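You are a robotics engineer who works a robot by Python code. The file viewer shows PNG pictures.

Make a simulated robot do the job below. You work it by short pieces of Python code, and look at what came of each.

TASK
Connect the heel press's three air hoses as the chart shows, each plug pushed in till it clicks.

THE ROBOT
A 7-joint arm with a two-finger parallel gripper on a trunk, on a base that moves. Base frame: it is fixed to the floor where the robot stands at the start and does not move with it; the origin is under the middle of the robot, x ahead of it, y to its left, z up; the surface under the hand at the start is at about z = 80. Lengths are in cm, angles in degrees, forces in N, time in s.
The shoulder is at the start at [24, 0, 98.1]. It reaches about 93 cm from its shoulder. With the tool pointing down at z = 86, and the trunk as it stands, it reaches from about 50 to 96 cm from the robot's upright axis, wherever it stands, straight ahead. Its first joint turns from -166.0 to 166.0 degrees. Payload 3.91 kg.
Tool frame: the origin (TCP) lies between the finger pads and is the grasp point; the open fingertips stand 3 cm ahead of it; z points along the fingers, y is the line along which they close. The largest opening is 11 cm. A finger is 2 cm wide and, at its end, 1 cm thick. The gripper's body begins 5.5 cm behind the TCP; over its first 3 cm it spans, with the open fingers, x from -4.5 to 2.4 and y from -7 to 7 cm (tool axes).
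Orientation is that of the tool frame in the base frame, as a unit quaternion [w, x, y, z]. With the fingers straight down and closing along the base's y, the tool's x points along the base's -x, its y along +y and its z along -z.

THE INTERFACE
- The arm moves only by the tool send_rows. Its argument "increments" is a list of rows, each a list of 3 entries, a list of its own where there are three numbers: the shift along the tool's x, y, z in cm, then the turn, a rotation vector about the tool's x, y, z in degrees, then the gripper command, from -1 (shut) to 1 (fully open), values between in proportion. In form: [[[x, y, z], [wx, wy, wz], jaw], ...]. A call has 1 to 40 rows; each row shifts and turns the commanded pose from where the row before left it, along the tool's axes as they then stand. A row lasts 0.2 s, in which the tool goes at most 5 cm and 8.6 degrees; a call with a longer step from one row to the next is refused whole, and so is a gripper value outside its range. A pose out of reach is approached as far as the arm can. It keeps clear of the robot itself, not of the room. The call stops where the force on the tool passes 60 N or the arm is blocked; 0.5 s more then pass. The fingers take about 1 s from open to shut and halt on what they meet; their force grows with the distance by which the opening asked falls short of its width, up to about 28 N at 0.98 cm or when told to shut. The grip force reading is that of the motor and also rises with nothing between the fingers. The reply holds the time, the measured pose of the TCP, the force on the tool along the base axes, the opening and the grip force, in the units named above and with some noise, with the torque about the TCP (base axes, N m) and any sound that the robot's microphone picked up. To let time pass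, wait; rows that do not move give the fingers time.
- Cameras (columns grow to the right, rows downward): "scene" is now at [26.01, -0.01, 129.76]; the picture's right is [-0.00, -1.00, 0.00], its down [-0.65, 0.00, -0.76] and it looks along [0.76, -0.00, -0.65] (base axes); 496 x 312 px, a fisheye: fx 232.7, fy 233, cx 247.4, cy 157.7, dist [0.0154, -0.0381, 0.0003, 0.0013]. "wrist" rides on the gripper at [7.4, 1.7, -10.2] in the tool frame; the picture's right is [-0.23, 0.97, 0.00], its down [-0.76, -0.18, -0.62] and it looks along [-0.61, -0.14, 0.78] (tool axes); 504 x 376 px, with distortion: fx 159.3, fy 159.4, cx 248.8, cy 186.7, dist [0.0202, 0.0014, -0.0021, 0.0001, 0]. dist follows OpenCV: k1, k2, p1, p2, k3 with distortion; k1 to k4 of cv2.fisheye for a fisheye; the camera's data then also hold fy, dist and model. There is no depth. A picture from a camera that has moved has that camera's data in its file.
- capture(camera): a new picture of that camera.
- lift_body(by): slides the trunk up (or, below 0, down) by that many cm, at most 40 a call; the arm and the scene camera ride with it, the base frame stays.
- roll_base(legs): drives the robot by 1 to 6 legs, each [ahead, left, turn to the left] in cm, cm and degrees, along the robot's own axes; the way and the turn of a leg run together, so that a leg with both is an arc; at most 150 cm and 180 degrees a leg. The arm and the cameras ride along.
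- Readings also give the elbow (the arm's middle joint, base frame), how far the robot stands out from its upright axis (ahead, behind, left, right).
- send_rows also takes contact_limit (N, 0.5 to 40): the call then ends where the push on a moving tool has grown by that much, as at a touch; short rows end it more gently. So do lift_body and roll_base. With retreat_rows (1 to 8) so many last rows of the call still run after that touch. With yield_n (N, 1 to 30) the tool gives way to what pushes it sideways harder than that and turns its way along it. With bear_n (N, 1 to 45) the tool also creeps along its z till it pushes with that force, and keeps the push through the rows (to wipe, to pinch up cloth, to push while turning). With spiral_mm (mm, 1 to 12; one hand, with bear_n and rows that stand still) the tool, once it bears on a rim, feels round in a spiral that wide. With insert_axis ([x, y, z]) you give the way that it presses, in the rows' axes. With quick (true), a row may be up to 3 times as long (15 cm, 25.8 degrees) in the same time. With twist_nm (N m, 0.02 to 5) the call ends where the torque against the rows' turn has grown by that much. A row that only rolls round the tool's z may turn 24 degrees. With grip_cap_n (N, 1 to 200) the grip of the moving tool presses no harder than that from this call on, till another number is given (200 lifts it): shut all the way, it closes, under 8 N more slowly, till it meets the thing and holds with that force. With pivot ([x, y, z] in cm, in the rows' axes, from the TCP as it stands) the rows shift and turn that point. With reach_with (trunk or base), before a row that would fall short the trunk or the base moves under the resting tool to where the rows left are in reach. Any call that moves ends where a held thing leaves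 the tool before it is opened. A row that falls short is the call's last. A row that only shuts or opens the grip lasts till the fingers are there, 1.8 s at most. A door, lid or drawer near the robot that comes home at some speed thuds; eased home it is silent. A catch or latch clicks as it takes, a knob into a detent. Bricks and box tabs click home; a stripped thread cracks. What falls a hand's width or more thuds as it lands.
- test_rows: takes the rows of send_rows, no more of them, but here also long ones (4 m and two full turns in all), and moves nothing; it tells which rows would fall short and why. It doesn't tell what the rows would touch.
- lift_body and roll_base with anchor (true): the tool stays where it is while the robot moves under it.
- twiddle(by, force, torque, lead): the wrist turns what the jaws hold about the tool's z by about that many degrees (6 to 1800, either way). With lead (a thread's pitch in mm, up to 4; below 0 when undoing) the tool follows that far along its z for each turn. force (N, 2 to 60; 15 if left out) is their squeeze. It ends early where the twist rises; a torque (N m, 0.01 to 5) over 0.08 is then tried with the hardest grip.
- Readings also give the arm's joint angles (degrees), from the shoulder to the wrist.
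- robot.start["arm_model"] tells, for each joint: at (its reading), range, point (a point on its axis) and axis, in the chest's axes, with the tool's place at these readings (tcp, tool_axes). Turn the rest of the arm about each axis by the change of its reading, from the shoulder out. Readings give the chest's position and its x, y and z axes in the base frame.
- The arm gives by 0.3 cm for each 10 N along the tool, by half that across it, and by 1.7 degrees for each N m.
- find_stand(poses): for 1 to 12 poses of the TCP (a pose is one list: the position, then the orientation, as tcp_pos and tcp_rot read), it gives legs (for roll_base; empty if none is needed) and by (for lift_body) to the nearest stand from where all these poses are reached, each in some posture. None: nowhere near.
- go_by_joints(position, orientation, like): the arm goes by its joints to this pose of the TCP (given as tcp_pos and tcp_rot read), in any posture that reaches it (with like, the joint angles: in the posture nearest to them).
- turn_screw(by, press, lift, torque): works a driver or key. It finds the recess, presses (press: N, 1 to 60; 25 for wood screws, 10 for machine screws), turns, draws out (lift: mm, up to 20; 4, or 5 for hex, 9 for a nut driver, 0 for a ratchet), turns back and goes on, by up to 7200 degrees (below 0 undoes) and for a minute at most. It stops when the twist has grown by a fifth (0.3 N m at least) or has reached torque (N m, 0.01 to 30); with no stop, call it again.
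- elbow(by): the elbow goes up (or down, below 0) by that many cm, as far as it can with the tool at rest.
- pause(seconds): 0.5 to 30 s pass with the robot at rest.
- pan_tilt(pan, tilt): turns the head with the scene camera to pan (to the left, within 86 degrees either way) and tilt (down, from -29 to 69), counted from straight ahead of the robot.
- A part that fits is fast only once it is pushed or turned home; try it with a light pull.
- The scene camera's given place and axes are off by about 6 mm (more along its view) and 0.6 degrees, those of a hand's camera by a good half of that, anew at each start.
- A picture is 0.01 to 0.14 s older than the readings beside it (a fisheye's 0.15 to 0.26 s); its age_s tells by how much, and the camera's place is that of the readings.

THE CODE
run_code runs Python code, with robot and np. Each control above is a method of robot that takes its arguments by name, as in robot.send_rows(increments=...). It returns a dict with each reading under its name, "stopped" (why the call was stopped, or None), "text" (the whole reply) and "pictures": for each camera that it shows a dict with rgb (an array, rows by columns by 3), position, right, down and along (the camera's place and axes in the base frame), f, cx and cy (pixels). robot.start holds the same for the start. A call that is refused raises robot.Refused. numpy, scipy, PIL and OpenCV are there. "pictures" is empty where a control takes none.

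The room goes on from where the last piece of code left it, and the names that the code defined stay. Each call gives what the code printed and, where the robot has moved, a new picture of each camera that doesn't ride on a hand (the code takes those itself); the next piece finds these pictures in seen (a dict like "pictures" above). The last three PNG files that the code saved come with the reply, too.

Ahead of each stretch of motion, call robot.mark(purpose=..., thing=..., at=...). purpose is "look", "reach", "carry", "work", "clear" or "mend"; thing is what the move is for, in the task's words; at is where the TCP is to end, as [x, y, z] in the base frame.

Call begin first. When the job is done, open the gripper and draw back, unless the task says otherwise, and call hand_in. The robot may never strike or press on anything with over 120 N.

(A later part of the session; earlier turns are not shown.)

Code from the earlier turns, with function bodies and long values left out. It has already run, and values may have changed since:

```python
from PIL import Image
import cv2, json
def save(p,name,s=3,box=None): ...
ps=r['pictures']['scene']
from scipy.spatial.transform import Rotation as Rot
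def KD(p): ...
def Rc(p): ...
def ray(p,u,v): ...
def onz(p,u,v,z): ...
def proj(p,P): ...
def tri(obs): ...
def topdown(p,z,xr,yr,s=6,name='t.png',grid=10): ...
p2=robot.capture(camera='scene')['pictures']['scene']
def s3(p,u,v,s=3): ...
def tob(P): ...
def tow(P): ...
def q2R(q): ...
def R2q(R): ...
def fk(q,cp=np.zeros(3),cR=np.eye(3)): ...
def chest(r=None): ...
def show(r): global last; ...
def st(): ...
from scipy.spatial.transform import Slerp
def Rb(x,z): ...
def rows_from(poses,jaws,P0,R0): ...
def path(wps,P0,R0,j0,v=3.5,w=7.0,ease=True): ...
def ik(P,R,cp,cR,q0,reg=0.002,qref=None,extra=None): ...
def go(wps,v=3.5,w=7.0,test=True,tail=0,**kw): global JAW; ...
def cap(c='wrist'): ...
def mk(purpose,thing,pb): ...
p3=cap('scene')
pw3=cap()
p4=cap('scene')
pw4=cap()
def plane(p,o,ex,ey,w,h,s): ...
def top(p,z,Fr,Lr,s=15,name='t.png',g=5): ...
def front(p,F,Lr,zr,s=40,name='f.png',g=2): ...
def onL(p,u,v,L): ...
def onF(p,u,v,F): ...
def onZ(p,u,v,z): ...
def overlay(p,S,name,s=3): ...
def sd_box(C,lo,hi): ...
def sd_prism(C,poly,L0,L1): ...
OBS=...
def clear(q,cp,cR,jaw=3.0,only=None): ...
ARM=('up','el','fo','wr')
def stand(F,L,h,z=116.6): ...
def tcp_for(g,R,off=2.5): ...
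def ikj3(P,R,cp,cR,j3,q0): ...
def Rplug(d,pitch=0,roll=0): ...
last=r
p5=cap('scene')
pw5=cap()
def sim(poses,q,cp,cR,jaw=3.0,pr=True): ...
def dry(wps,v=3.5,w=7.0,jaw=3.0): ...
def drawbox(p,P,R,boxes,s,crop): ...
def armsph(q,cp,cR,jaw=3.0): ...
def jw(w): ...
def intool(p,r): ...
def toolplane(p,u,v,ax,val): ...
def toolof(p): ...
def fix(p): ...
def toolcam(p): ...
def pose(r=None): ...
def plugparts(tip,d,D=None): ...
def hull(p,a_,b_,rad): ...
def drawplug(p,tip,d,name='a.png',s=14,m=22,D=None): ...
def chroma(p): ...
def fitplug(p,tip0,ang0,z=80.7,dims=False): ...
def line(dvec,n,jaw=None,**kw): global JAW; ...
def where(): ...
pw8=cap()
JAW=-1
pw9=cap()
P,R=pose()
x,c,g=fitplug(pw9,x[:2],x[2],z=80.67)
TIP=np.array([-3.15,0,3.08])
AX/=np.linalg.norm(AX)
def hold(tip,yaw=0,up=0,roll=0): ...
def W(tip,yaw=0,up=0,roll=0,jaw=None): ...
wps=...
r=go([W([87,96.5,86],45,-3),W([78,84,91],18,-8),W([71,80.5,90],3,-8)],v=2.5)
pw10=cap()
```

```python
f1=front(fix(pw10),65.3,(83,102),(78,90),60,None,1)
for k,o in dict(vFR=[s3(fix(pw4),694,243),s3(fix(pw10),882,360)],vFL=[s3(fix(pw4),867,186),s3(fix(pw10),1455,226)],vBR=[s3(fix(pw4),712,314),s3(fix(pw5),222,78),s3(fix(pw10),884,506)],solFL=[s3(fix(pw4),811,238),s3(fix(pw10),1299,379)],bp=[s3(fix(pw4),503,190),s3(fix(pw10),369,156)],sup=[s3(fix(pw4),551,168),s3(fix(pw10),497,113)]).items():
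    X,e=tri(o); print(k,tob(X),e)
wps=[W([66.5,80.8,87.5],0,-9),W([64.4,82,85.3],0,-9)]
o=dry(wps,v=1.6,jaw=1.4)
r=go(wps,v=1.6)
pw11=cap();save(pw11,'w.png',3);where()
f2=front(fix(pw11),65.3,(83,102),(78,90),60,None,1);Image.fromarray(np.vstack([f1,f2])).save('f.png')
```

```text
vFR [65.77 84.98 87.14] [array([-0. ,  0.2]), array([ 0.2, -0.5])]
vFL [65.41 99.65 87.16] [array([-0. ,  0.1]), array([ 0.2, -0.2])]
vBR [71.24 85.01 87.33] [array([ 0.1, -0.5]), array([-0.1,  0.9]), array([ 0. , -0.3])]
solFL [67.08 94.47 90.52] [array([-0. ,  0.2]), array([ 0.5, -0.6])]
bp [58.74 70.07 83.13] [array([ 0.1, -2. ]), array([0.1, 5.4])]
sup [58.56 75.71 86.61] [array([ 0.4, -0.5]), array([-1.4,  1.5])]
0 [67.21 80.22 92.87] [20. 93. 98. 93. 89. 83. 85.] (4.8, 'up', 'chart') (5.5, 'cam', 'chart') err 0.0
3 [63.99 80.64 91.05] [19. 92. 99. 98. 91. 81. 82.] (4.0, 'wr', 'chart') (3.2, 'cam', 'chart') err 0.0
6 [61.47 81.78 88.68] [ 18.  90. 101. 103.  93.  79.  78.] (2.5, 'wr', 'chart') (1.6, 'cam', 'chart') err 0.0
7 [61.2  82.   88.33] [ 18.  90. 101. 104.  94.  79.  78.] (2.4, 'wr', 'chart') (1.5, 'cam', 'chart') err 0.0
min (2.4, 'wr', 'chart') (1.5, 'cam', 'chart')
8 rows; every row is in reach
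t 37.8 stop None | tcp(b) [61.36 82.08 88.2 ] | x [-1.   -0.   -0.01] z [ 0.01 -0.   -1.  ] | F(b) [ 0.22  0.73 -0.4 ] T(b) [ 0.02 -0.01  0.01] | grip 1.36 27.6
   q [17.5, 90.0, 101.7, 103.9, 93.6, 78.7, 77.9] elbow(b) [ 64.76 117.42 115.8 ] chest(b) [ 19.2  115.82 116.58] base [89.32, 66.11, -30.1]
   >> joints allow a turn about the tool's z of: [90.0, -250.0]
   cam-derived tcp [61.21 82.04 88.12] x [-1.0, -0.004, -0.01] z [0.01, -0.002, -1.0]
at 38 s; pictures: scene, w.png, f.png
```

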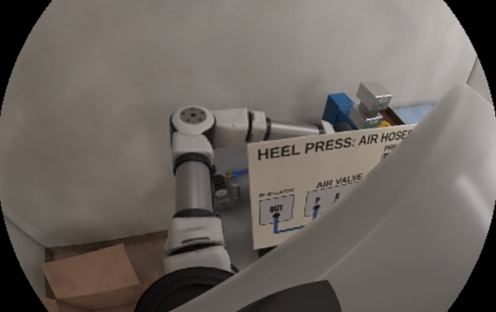

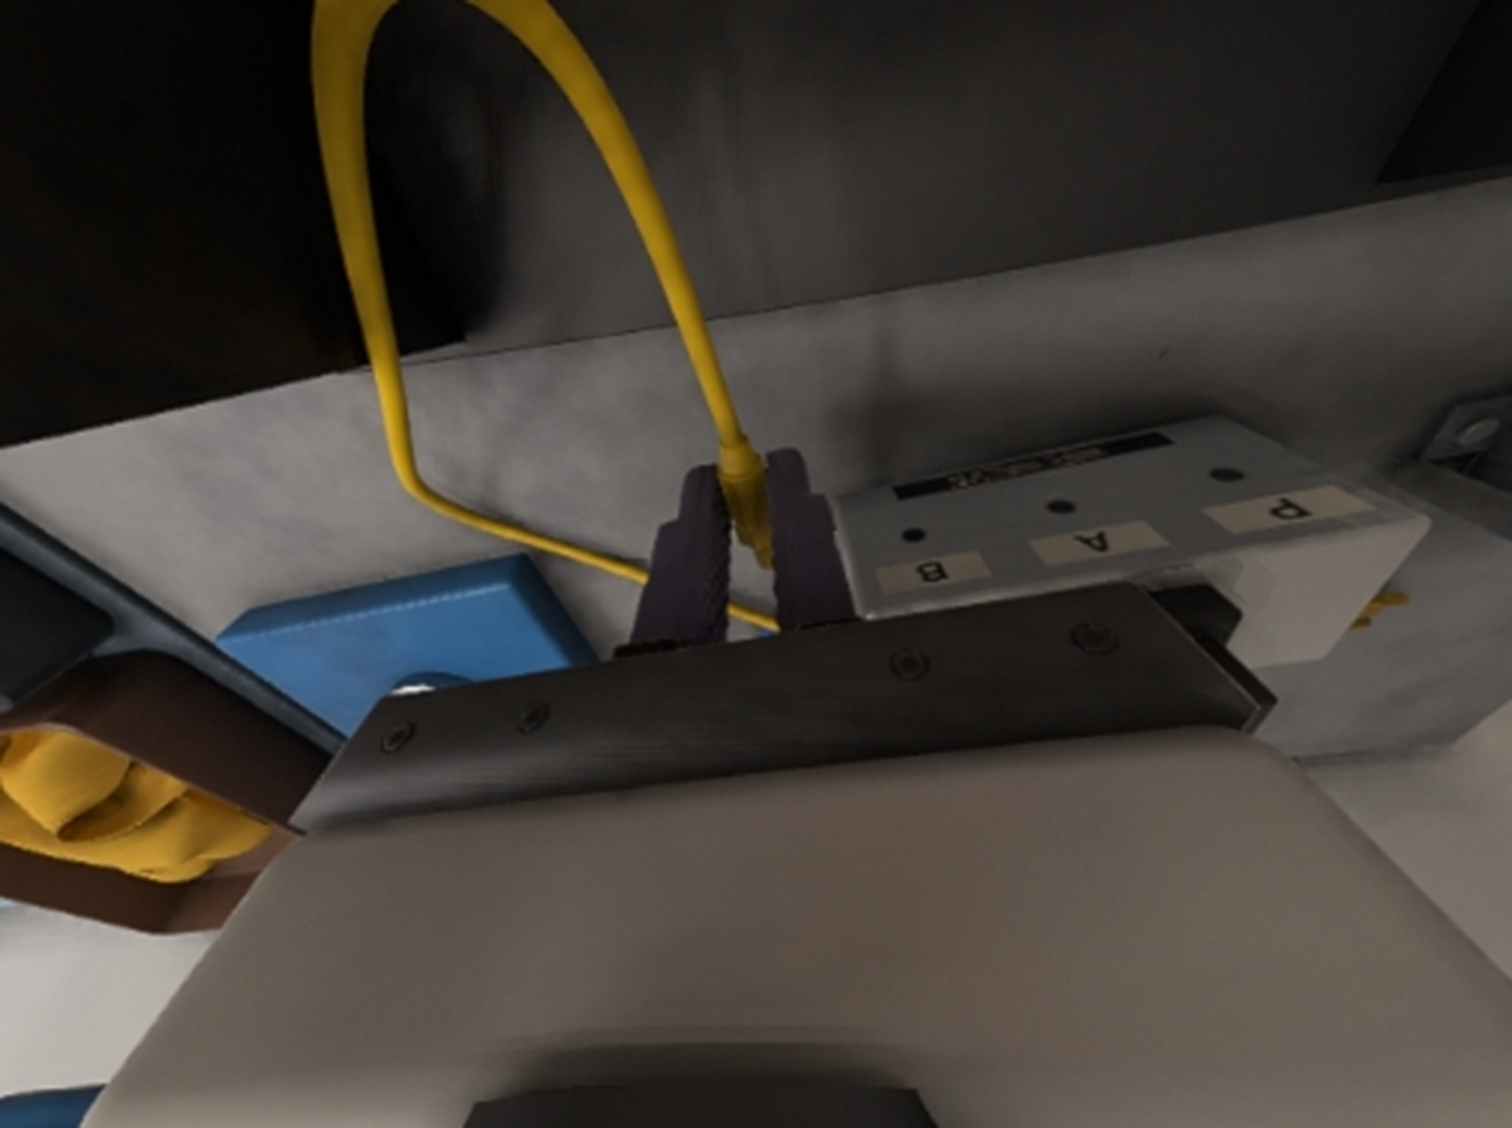

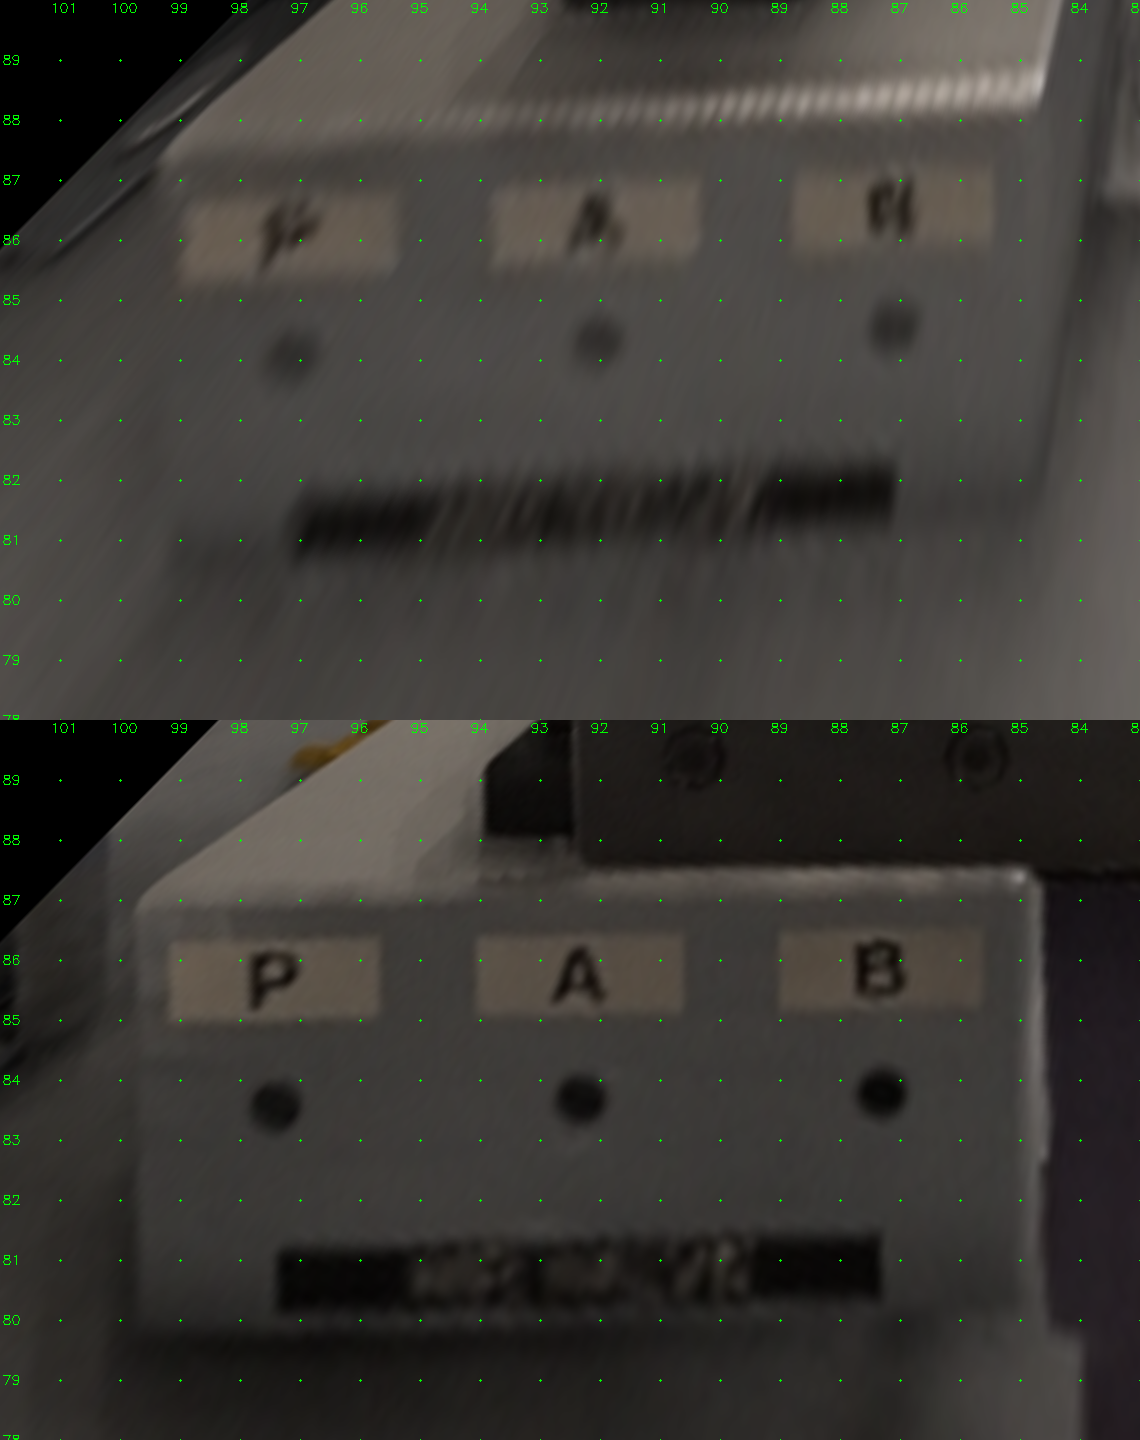

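```python
def blob(p,u,v,rad=5):
    "centre of the dark spot near u,v"
    g=p['rgb'].astype(float).mean(2);yy,xx=np.mgrid[:g.shape[0],:g.shape[1]]
    for i in range(3):
        d=np.hypot(xx-u,yy-v);bg=np.median(g[(d>rad*.8)&(d<rad*1.15)]);w=np.clip(bg-g,0,None)*(d<rad);w=np.clip(w-.25*w.max(),0,None)
        u,v=(w*xx).sum()/w.sum(),(w*yy).sum()/w.sum()
    return u,v
PORT={};OBSV={}
for k,a10,a11,ra in [('B',(930,307),(913,535),5.5),('A',(1081,272),(1060,507),6),('P',(1249,233),(1226,475),7)]:
    o=[(fix(pw10),*blob(pw10,*s3(0,*a10)[1:],ra-1)),(fix(pw11),*blob(pw11,*s3(0,*a11)[1:],ra))];OBSV[k]=o
    X,e=tri(o);PORT[k]=tob(X);print(k,tob(X),e,[np.round(np.array(x[1:])*3+1,1) for x in o])
print('bottom edge',[onZ(*s3(fix(pw11),*uv),80) for uv in[(1218,415),(880,487)]])
for k,o in dict(solFL=[s3(fix(pw5),322,20),s3(fix(pw10),1299,379)],solFR=[s3(fix(pw4),764,254),s3(fix(pw10),1128,408)],solBR=[s3(fix(pw4),769,292),s3(fix(pw10),1114,503),s3(fix(pw5),275,66)],sbFR=[s3(fix(pw4),753,237),s3(fix(pw10),1058,358)]).items():
    X,e=tri(o); print(k,tob(X),e)
save(pw4,'a.png',22,(240,65,280,105));save(pw10,'b.png',10,(330,95,445,180))
```

```text
B [65.63 87.44 83.39] [array([-0.3,  0. ]), array([0.3, 0. ])] [array([929.3, 306.7]), array([913.3, 534.8])]
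A [65.57 92.56 83.35] [array([-0.3,  0. ]), array([0.3, 0. ])] [array([1080.1,  272.3]), array([1060.7,  506.5])]
P [65.51 97.71 83.32] [array([-0.7,  0.2]), array([ 0.7, -0. ])] [array([1249.6,  232.1]), array([1226.1,  474.3])]
bottom edge [array([65.22, 99.52, 80.  ]), array([65.44, 86.91, 80.  ])]
solFL [67.25 94.62 90.37] [array([-0. , -0.3]), array([-0.4,  0.6])]
solFR [67.19 90.65 90.38] [array([ 0. , -0.2]), array([-0.3,  0.5])]
solBR [69.85 90.76 90.77] [array([ 1. , -0.5]), array([-1.6, -1.1]), array([-1.3,  0.6])]
sbFR [66.43 89.98 87.89] [array([-0.1,  0.4]), array([ 0.5, -0.9])]
at 38 s; pictures: a.png, b.png
```

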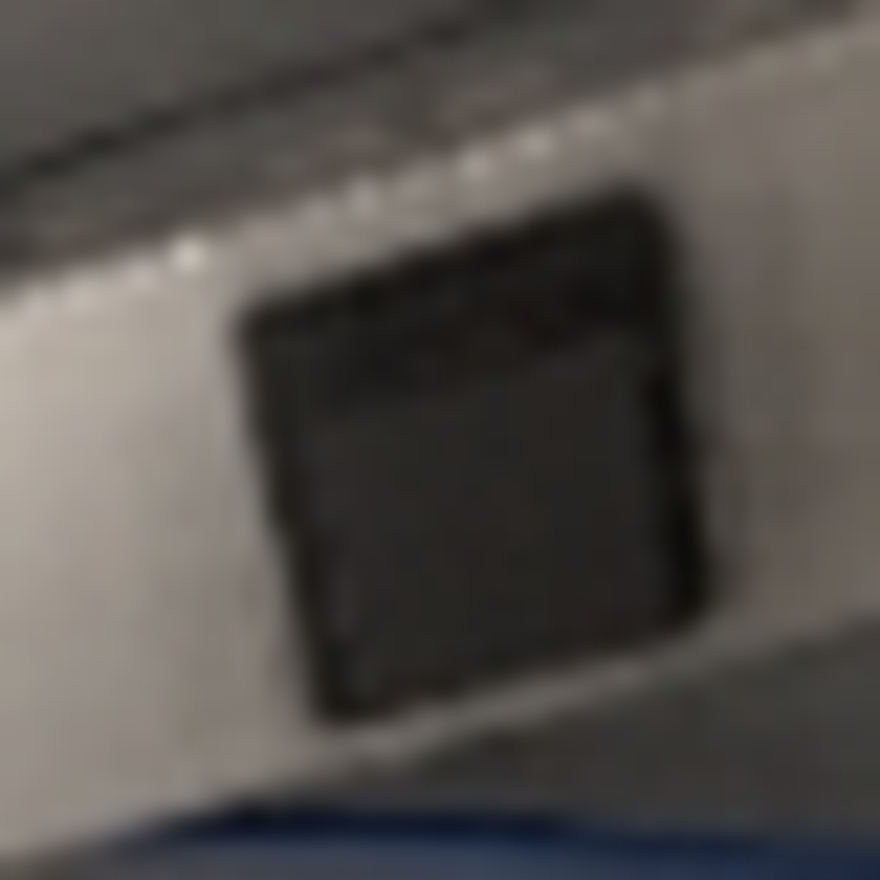

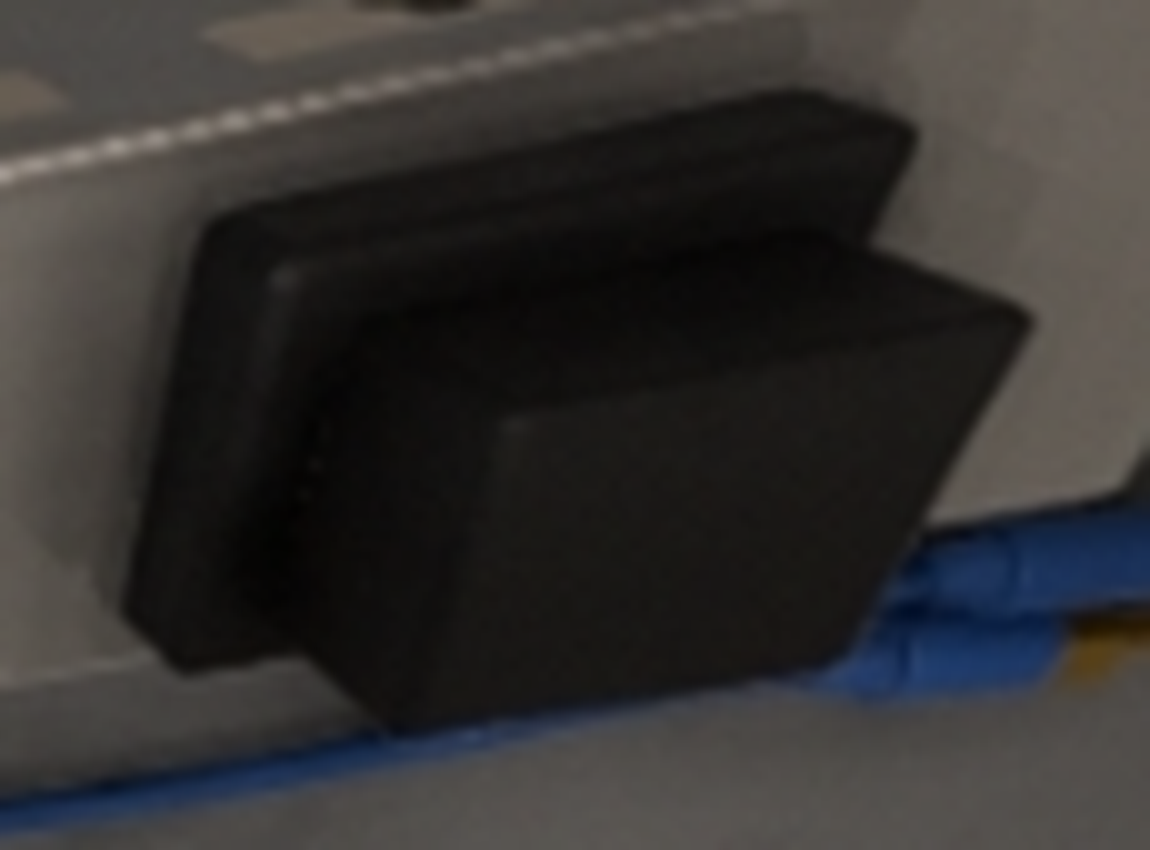

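```python
OBS['valve']=lambda C:sd_box(C,[65.4,84.9,70],[71.3,100.1,87.3]);OBS['sol']=lambda C:sd_box(C,[66.9,90.3,70],[70.2,94.8,90.7])
q4=fix(pw4)
print('top edge back',[onZ(*s3(q4,*uv),119) for uv in[(0,181),(272,107),(580,2)]],'front',[onZ(*s3(q4,*uv),119) for uv in[(0,163),(272,88),(520,2)]])
for k,o in dict(TL=[s3(p5,731,436),s3(p4,657,576),s3(fix(pw3),941,418,2),s3(p2,537,185)],TR=[s3(p5,1236,349),s3(p4,1222,561),s3(ps,741,107),s3(p2,979,186)],BL=[s3(p5,763,749),s3(fix(pw3),767,204,2),s3(p2,551,487),s3(p3,578,612)]).items():
    X,e=tri(o); print(k,tob(X),e)
YAW=0.8
PB=np.array([65.45,87.38,83.58])
wps=[W([64.6,85,84.0],YAW,-6),W(PB+[-.7,0,0],YAW,-3)]
o=dry(wps,v=1.0,jaw=1.4)
o=dry(wps+[W(PB+[-.2,0,0],YAW,0)],v=.7,jaw=1.4)
```

```text
top edge back [array([ 55.32,  71.3 , 119.  ]), array([ 55.51,  79.18, 119.  ]), array([ 55.57,  87.3 , 119.  ])] front [array([ 55.06,  71.75, 119.  ]), array([ 55.24,  79.48, 119.  ]), array([ 55.28,  85.99, 119.  ])]
TL [ 55.69 108.71 118.85] [array([-0.4, -1.1]), array([-0. ,  1.6]), array([-1.6, -0.2]), array([-0.3, -0.7])]
TR [ 55.64  67.24 118.65] [array([-0.3, -1.3]), array([0.6, 1.1]), array([-0.1, -0.2]), array([-0.3,  0.4])]
BL [ 46.53 108.68  90.82] [array([0.1, 0.2]), array([-0.5,  0.7]), array([-0.2, -0.6]), array([-0.1,  0.7])]
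0 [61.22 82.32 87.97] [ 17.  90. 102. 104.  94.  79.  78.] (2.5, 'wr', 'chart') (1.6, 'cam', 'chart') err 0.0
3 [61.25 84.61 86.97] [ 14.  90. 104. 109.  98.  77.  75.] (2.1, 'wr', 'chart') (1.6, 'cam', 'chart') err 0.0
6 [61.26 87.02 86.32] [ 11.  91. 106. 113. 102.  77.  72.] (1.4, 'wr', 'chart') (1.5, 'cam', 'chart') err 0.0
7 [61.26 87.33 86.26] [ 11.  91. 106. 114. 102.  77.  72.] (1.3, 'wr', 'chart') (1.5, 'cam', 'chart') err 0.0
min (1.3, 'wr', 'chart') (1.5, 'cam', 'chart')
8 rows; every row is in reach
0 [61.21 82.24 88.01] [ 17.  90. 102. 104.  94.  79.  78.] (2.5, 'wr', 'chart') (1.6, 'cam', 'chart') err 0.0
3 [61.24 83.88 87.25] [ 15.  90. 103. 107.  96.  78.  76.] (2.2, 'wr', 'chart') (1.6, 'cam', 'chart') err 0.0
6 [61.25 85.93 86.66] [ 13.  91. 105. 111. 100.  77.  74.] (1.7, 'wr', 'chart') (1.5, 'cam', 'chart') err 0.0
9 [61.36 87.33 86.19] [ 11.  92. 107. 115. 103.  77.  71.] (1.0, 'wr', 'chart') (1.4, 'cam', 'chart') err 0.0
10 [61.62 87.33 86.08] [ 11.  92. 107. 115. 105.  77.  70.] (0.8, 'wr', 'chart') (1.5, 'cam', 'chart') err 0.0
min (0.8, 'wr', 'chart') (1.4, 'cam', 'chart')
11 rows; every row is in reach
at 38 s; pictures: scene
```

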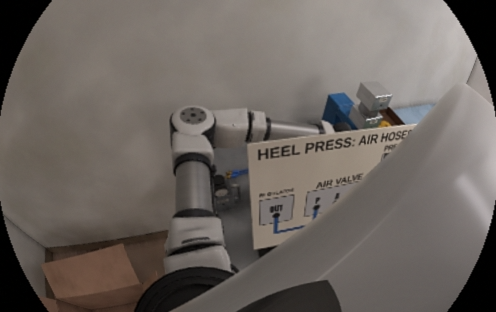

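```python
def tipnow(p=None):
    P,R=toolof(p or cap());return tob(P+R@TIP),tob(R@AX)
def aimpic(p,port,name='a.png',s=14,m=30,others=()):
    q=fix(p);P,R=toolof(p);c=proj(q,P+R@TIP)[0];x0,y0=(c-[m+6,m+6]).astype(int);x1,y1=x0+2*m+30,y0+2*m
    im=np.array(Image.fromarray(p['rgb']).crop((x0,y0,x1,y1)).resize(((x1-x0)*s,(y1-y0)*s),Image.BICUBIC))
    im=np.clip((im/max(np.percentile(im,99.5),60))**.75*255,0,255).astype(np.uint8);raw=im.copy()
    th=np.linspace(0,6.283,30)
    for pt in (port,)+tuple(others):
        ring=tow(np.array(pt)+.4*np.c_[0*th,np.cos(th),np.sin(th)]);cv2.polylines(im,[((proj(q,ring)+.5-[x0,y0])*s).astype(np.int32)],True,(0,255,0),1)
    h=hull(q,*plugparts(P+R@TIP,R@AX)[0]);cv2.polylines(im,[((h+.5-[x0,y0])*s).astype(np.int32)],True,(255,0,255),1)
    Image.fromarray(im).save(name)
r=go([W([64.6,85,84.0],YAW,-6),W(PB+[-.55,0,0],YAW,-1)],v=1.2,contact_limit=8)
pw12=cap();print(tipnow(pw12));aimpic(pw12,PB,others=(PB+[-.07,5.07,0],))
front(fix(pw12),65.45,(83,102),(78,90),60,'f.png',1)
```

```text
t 40.5 stop None | tcp(b) [61.5  87.41 86.16] | x [-0.99 -0.02 -0.15] z [ 0.16 -0.01 -0.99] | F(b) [ 0.54  0.33 -0.5 ] T(b) [-0.01 -0.02  0.01] | grip 1.36 28.0
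   q [10.9, 91.8, 106.4, 115.2, 104.2, 77.0, 70.3] elbow(b) [ 64.41 121.38 116.33] chest(b) [ 19.16 115.85 116.23] base [89.32, 66.11, -30.1]
   >> joints allow a turn about the tool's z of: [100.0, -260.0]
(array([64.9 , 87.46, 83.7 ]), array([ 1.  ,  0.02, -0.02]))
at 41 s; pictures: scene, a.png, f.png
```

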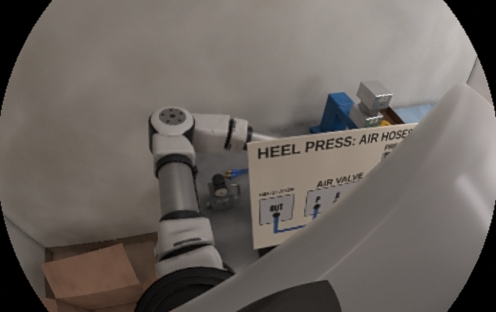

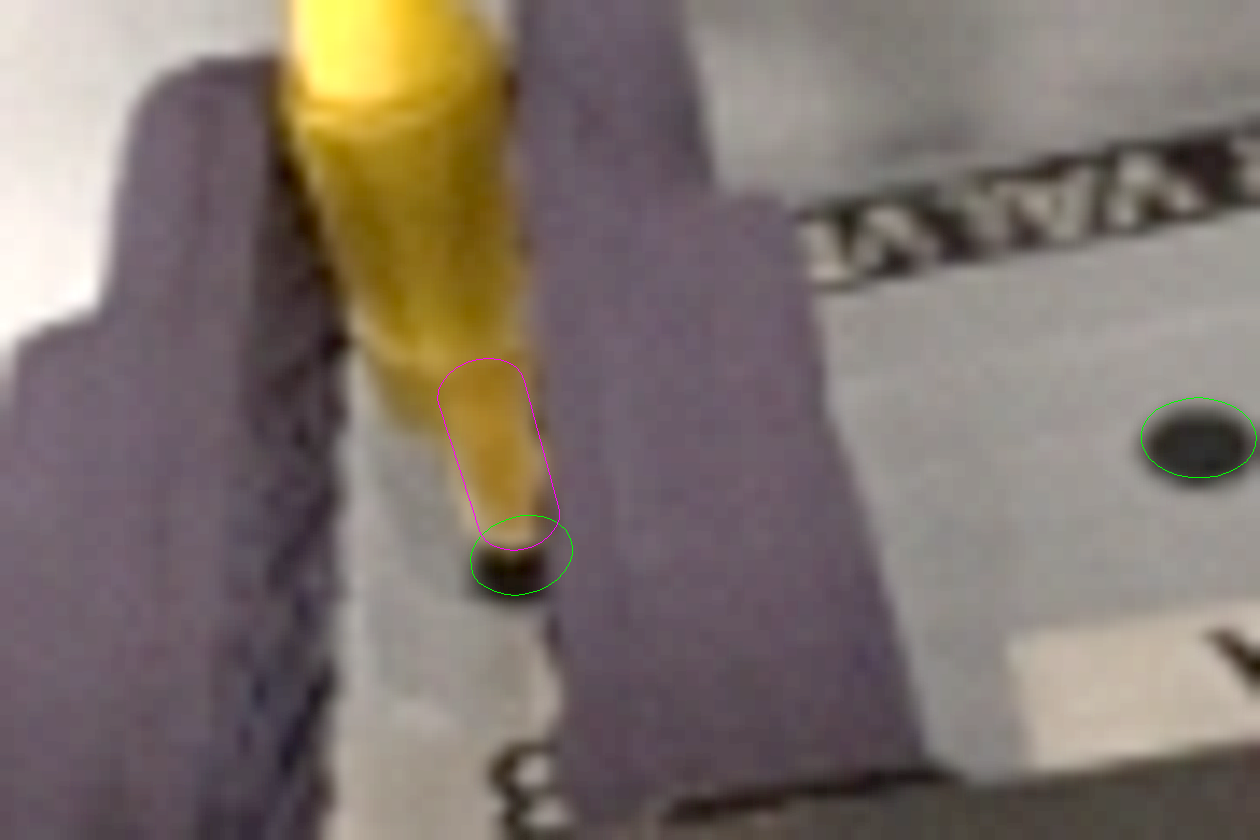

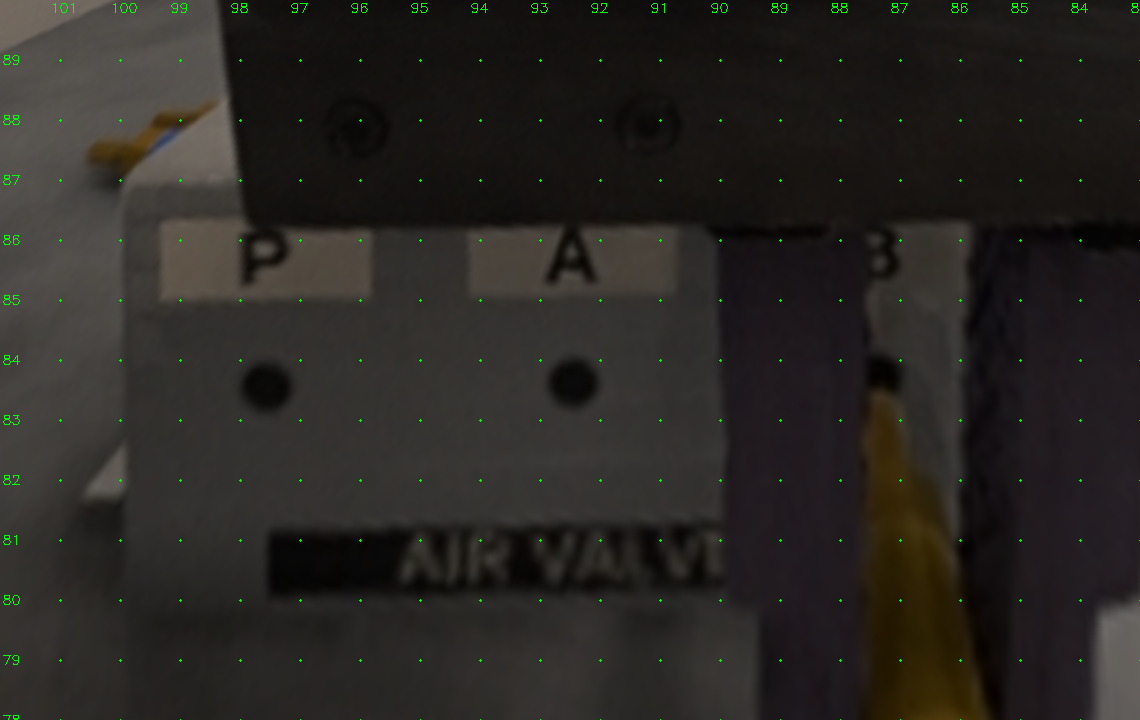

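```python
def axis(yaw=None): y=np.radians(YAW if yaw is None else yaw);return np.array([np.cos(y),np.sin(y),0])
def ease_in(port,depth,roll=0,limit=6,step=.12,pre=.25,yaw=None):
    yaw=YAW if yaw is None else yaw
    P0,R0=pose();poses=[];P1,R1=hold(port-axis(yaw)*pre,yaw,0,roll);P1=tow(P1);sl=Slerp([0,1],Rot.from_matrix([R0,R1]))
    n0=max(2,int(np.ceil(np.linalg.norm(P1-P0)/.25)))
    for t in np.linspace(0,1,n0+1)[1:]: poses.append((P0+(P1-P0)*t,sl(t).as_matrix()))
    n=int(np.ceil((depth+pre)/step))
    for t in np.linspace(0,1,n+1)[1:]: poses.append((P1+tow(axis(yaw))*(depth+pre)*t,R1))
    r=robot.send_rows(increments=rows_from(poses,[JAW]*len(poses),P0,R0),contact_limit=limit);show(r);print('   tip',tipnow());return r
PB=np.array([65.45,87.39,83.66])
mk('work','yellow air hose plug into valve port B',hold(PB+axis()*1.4,YAW)[0])
r=ease_in(PB,1.5)
pw13=cap();aimpic(pw13,PB,others=(PB+[-.07,5.07,0],))
```

```text
t 43.0 stop stopped in row 8: the force on the tool changed by as much as was asked; the commanded pose now lies on the row's line, as far along as the tool got | tcp(b) [61.85 87.4  85.99] | x [-0.98 -0.01 -0.18] z [ 0.18 -0.   -0.98] | F(b) [0.01 0.64 1.9 ] T(b) [ 0.   -0.01  0.05] | grip 1.36 27.8
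   q [11.4, 92.1, 106.9, 114.8, 105.4, 77.0, 70.0] elbow(b) [ 64.95 121.15 116.59] chest(b) [ 19.16 115.86 116.23] base [89.32, 66.11, -30.1]
   >> joints allow a turn about the tool's z of: [100.0, -260.0]
   >> stopped in row 8: the force on the tool changed by as much as was asked; the commanded pose now lies on the row's line, as far along as the tool got
   tip (array([65.6 , 87.38, 83.68]), array([1.  , 0.01, 0.01]))
at 43 s; pictures: scene, a.png
```

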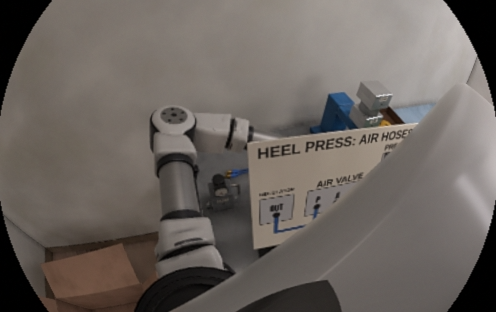

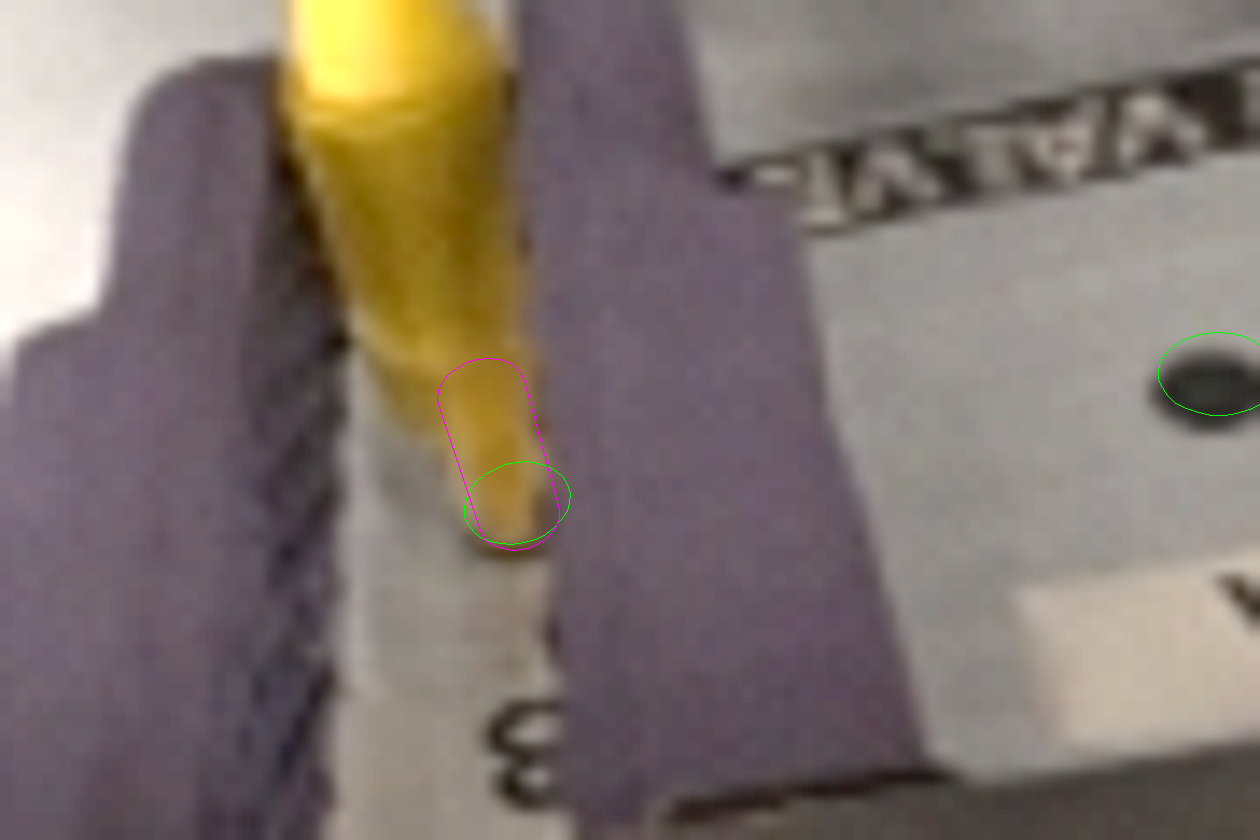

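```python
def press(N=20,sp=3,n=3,yaw=None):
    P,R=pose();ax=[float(v) for v in R.T@tow(axis(yaw))]
    kw=dict(spiral_mm=sp) if sp else {}
    r=robot.send_rows(increments=[[[0,0,0],[0,0,0],JAW]]*n,bear_n=N,insert_axis=ax,**kw);show(r);print('   tip',tipnow());return r
r=press(20,3)
pw14=cap();aimpic(pw14,PB,others=(PB+[-.07,5.07,0],))
```

```text
t 47.4 stop stopped in row 3: it sank and bears again, or is held from two sides; the commanded pose is now the measured one | tcp(b) [63.54 87.35 86.44] | x [-1.   -0.01 -0.05] z [ 0.05  0.01 -1.  ] | F(b) [-2.61 -0.17  1.6 ] T(b) [-0.01  0.11  0.03] | grip 1.36 27.7
   q [10.0, 90.7, 104.5, 108.7, 96.5, 76.9, 79.5] elbow(b) [ 64.49 122.18 116.11] chest(b) [ 19.16 115.86 116.23] base [89.33, 66.09, -30.1]
   >> mean force: [-5.74, 7.66, 2.29]
   >> joints allow a turn about the tool's z of: [90.0, -260.0]
   >> the tool went since the first touch: [1.07, -1.21, 0.33]
   >> heard: snap
   >> stopped in row 3: it sank and bears again, or is held from two sides; the commanded pose is now the measured one
   tip (array([66.75, 87.4 , 83.54]), array([ 0.99,  0.02, -0.13]))
at 47 s; pictures: scene, a.png
```

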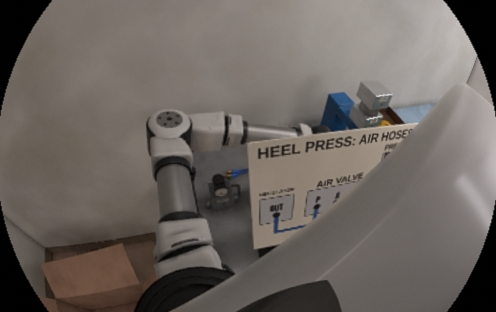

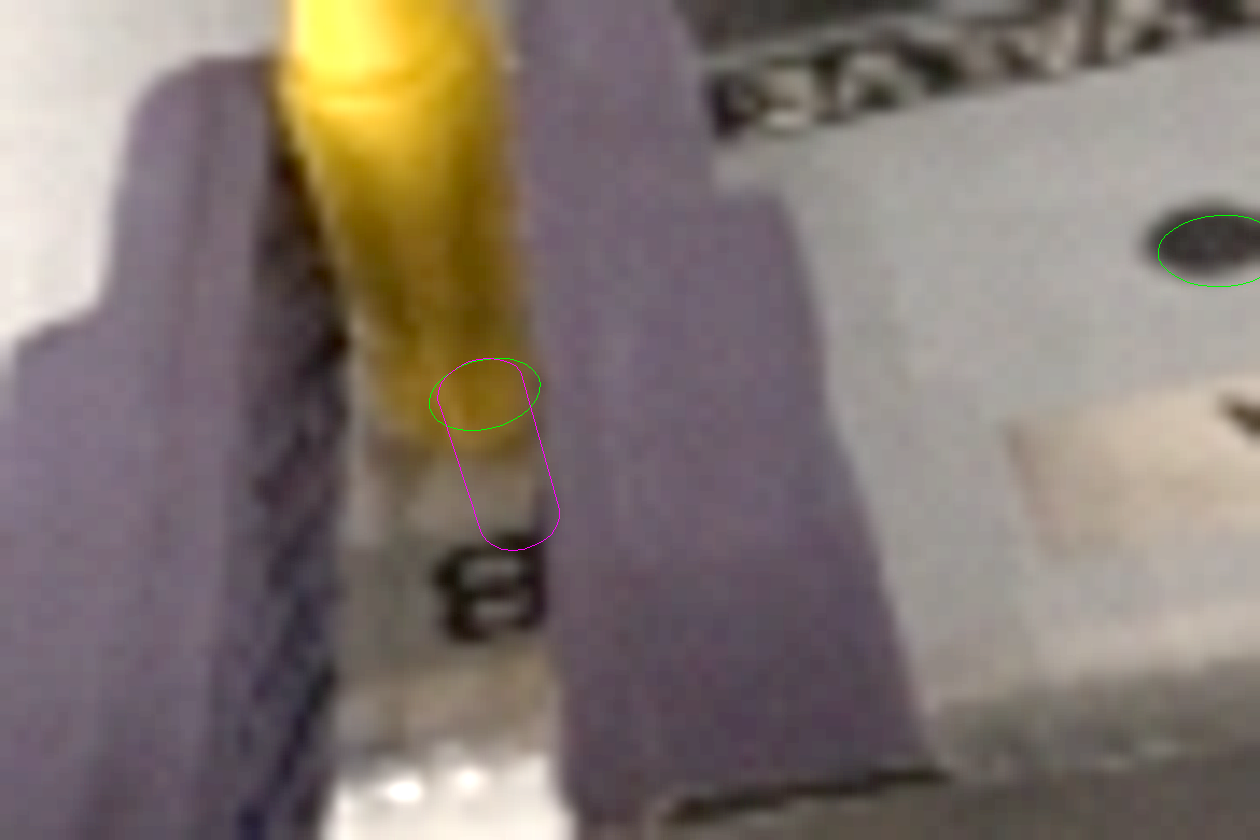

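```python
def tug(N=6,dist=.5,yaw=None):
    t0=tipnow()[0];r=line(-axis(yaw)*dist,12,contact_limit=N);print('   moved',tipnow()[0]-t0);return r
mk('work','yellow air hose plug in valve port B (light pull)',tob(pose()[0]))
r=tug(7)
pw15=cap();aimpic(pw15,PB,others=(PB+[-.07,5.07,0],));save(pw15,'w.png',3)
```

```text
t 50.2 stop stopped in row 11: the force on the tool changed by as much as was asked; the commanded pose now lies on the row's line, as far along as the tool got | tcp(b) [63.5  87.34 86.42] | x [-1.   -0.01 -0.05] z [ 0.05  0.01 -1.  ] | F(b) [ 1.63  0.08 -0.1 ] T(b) [ 0.   -0.03  0.01] | grip 1.36 28.0
   q [10.0, 90.9, 104.7, 109.1, 97.1, 76.8, 78.8] elbow(b) [ 64.69 122.26 115.57] chest(b) [ 19.17 115.85 116.23] base [89.31, 66.11, -30.1]
   >> joints allow a turn about the tool's z of: [90.0, -260.0]
   >> stopped in row 11: the force on the tool changed by as much as was asked; the commanded pose now lies on the row's line, as far along as the tool got
   moved [-0.03  0.05  0.08]
at 50 s; pictures: scene, a.png, w.png
```

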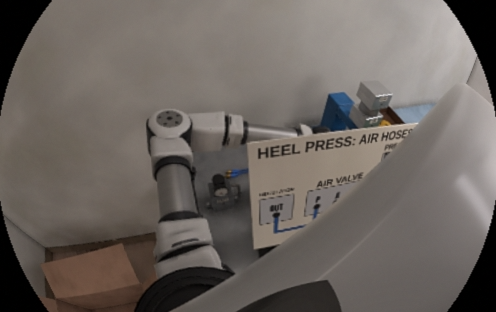

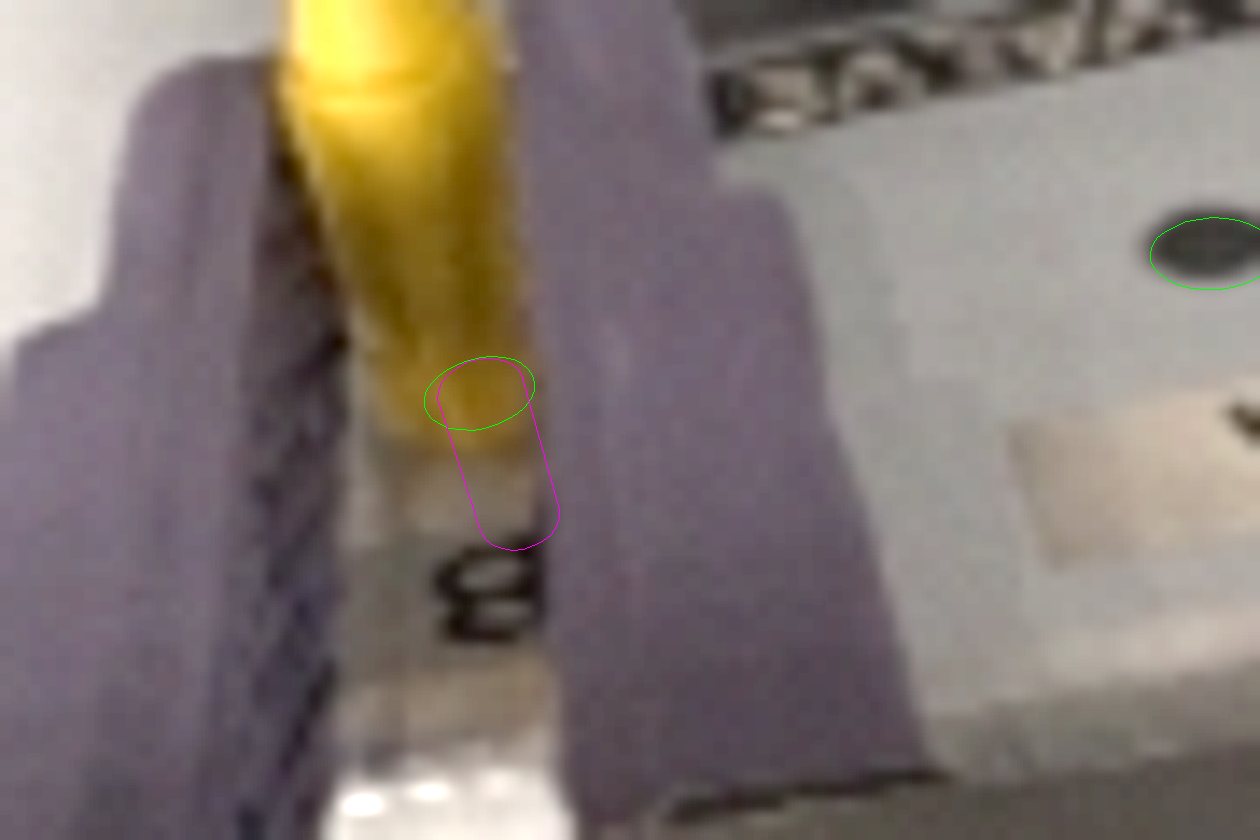

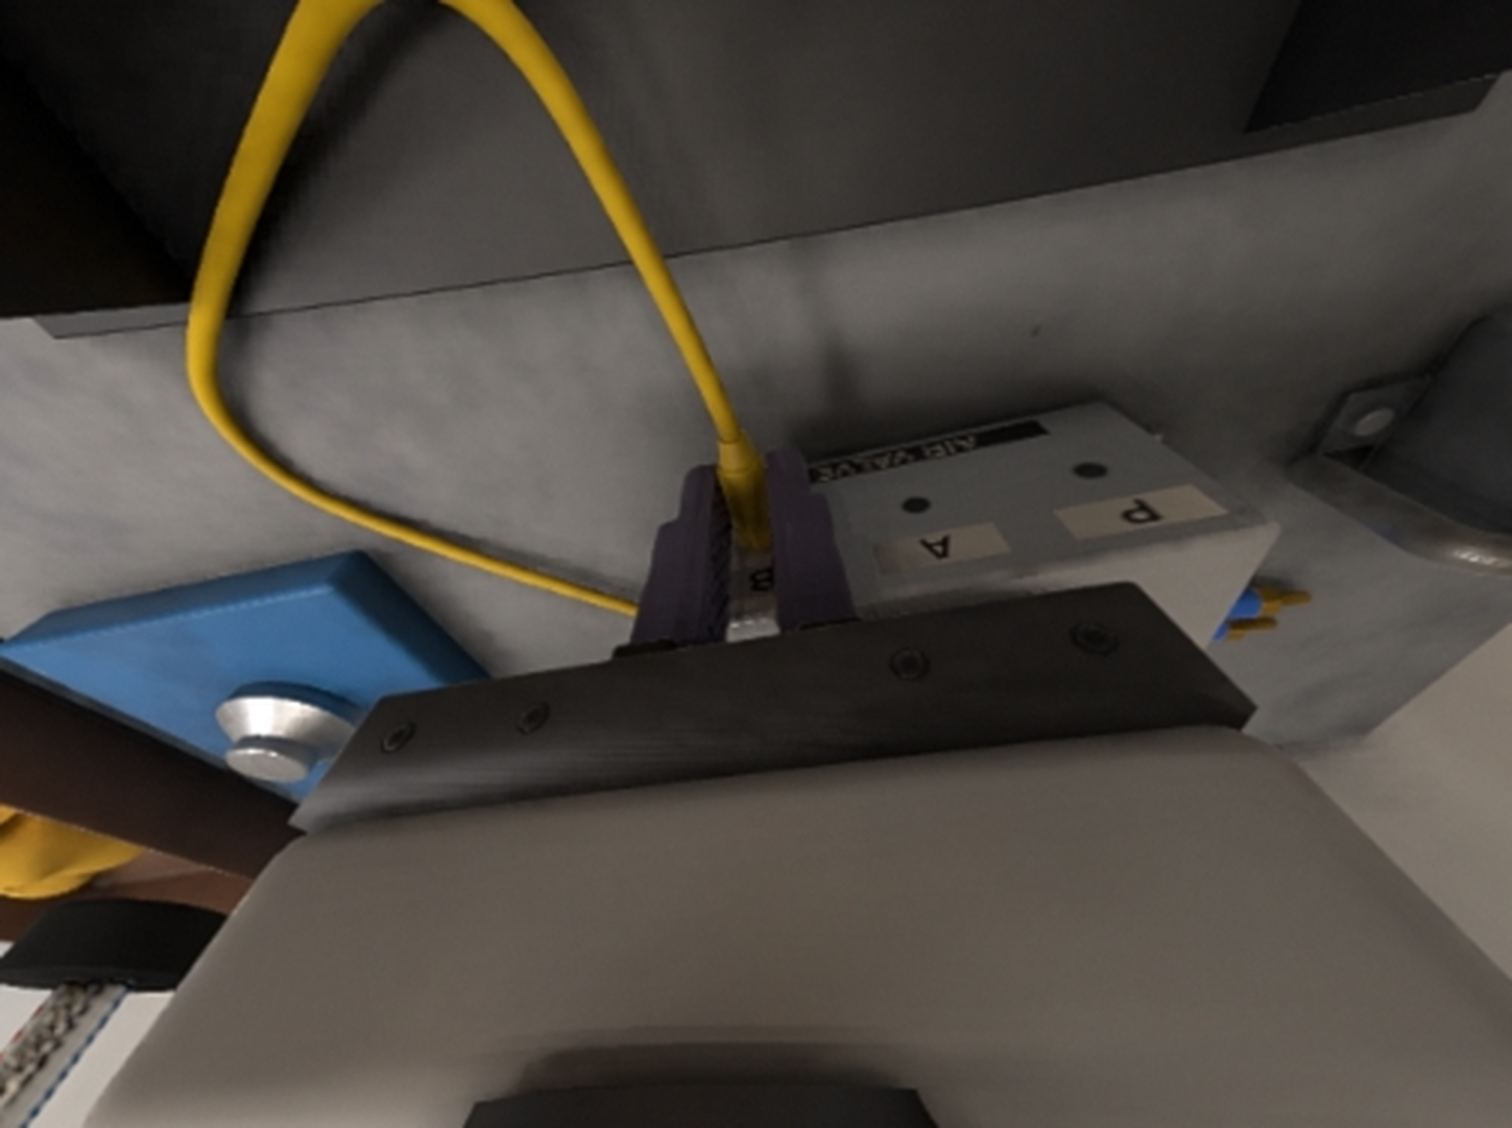

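```python
def grip(w):
    global JAW
    JAW=-1 if w is None else jw(w);r=robot.send_rows(increments=[[[0,0,0],[0,0,0],JAW]]);show(r);return r
P,R=pose();Pb=tob(P)
wps=[(Pb+[0.1,0,4.8],Rplug([1,0,0],1,0),None),([68,85,95.5],Rplug([1,.3,0],0,0),None),([76,82,95],Rplug([.7,.7,0],0,0),None)]
o=dry(wps,v=2.5)
mk('clear','yellow air hose plug in valve port B',Pb+[0,0,4.8])
grip(3.0)
mk('reach','other plug of the yellow air hose',[76,82,95])
r=go(wps,v=2.5)
pw16=cap();save(pw16,'w.png',3);top(fix(pw16),80.7,(60,96),(66,112),25,'t.png',2)
```

```text
0 [63.41 87.36 87.45] [ 10.  92. 104. 109.  96.  77.  79.] (4.2, 'wr', 'chart') (2.5, 'bo', 'sol') err 0.0
3 [64.53 86.81 93.38] [  9.  95.  97. 107.  88.  82.  78.] (3.9, 'wr', 'chart') (2.9, 'cam', 'chart') err 0.0
6 [70.14 84.08 95.49] [14. 96. 96. 94. 84. 84. 69.] (7.5, 'fo', 'chart') (7.7, 'cam', 'chart') err 0.0
9 [75.3  82.21 95.11] [19. 95. 97. 80. 84. 84. 59.] (5.3, 'up', 'chart') (9.8, 'cam', 'pblk') err 0.0
10 [76. 82. 95.] [19. 95. 97. 78. 84. 84. 58.] (5.0, 'up', 'chart') (9.3, 'cam', 'pblk') err 0.0
min (3.5, 'wr', 'chart') (2.5, 'bo', 'sol')
11 rows; every row is in reach
t 50.9 stop None | tcp(b) [63.54 87.33 86.42] | x [-1.   -0.01 -0.05] z [ 0.05  0.01 -1.  ] | F(b) [-0.23  0.19  0.6 ] T(b) [-0.04  0.05  0.01] | grip 2.96 0.0
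   q [10.1, 90.8, 104.6, 108.7, 96.6, 76.9, 79.3] elbow(b) [ 64.7  122.24 115.52] chest(b) [ 19.17 115.85 116.23] base [89.32, 66.11, -30.1]
   >> mean force: [0.27, 0.1, 0.29]
   >> joints allow a turn about the tool's z of: [90.0, -260.0]
t 53.5 stop None | tcp(b) [75.97 81.92 94.83] | x [-0.71 -0.7  -0.  ] z [-0.  0. -1.] | F(b) [ 0.32  0.38 -0.1 ] T(b) [-0.01 -0.02 -0.01] | grip 2.96 0.1
   q [19.6, 94.9, 97.4, 78.1, 83.6, 84.0, 58.1] elbow(b) [ 64.61 116.17 119.09] chest(b) [ 19.18 115.84 116.23] base [89.32, 66.11, -30.1]
   >> joints allow a turn about the tool's z of: [110.0, -230.0]
at 54 s; pictures: scene, w.png, t.png
```

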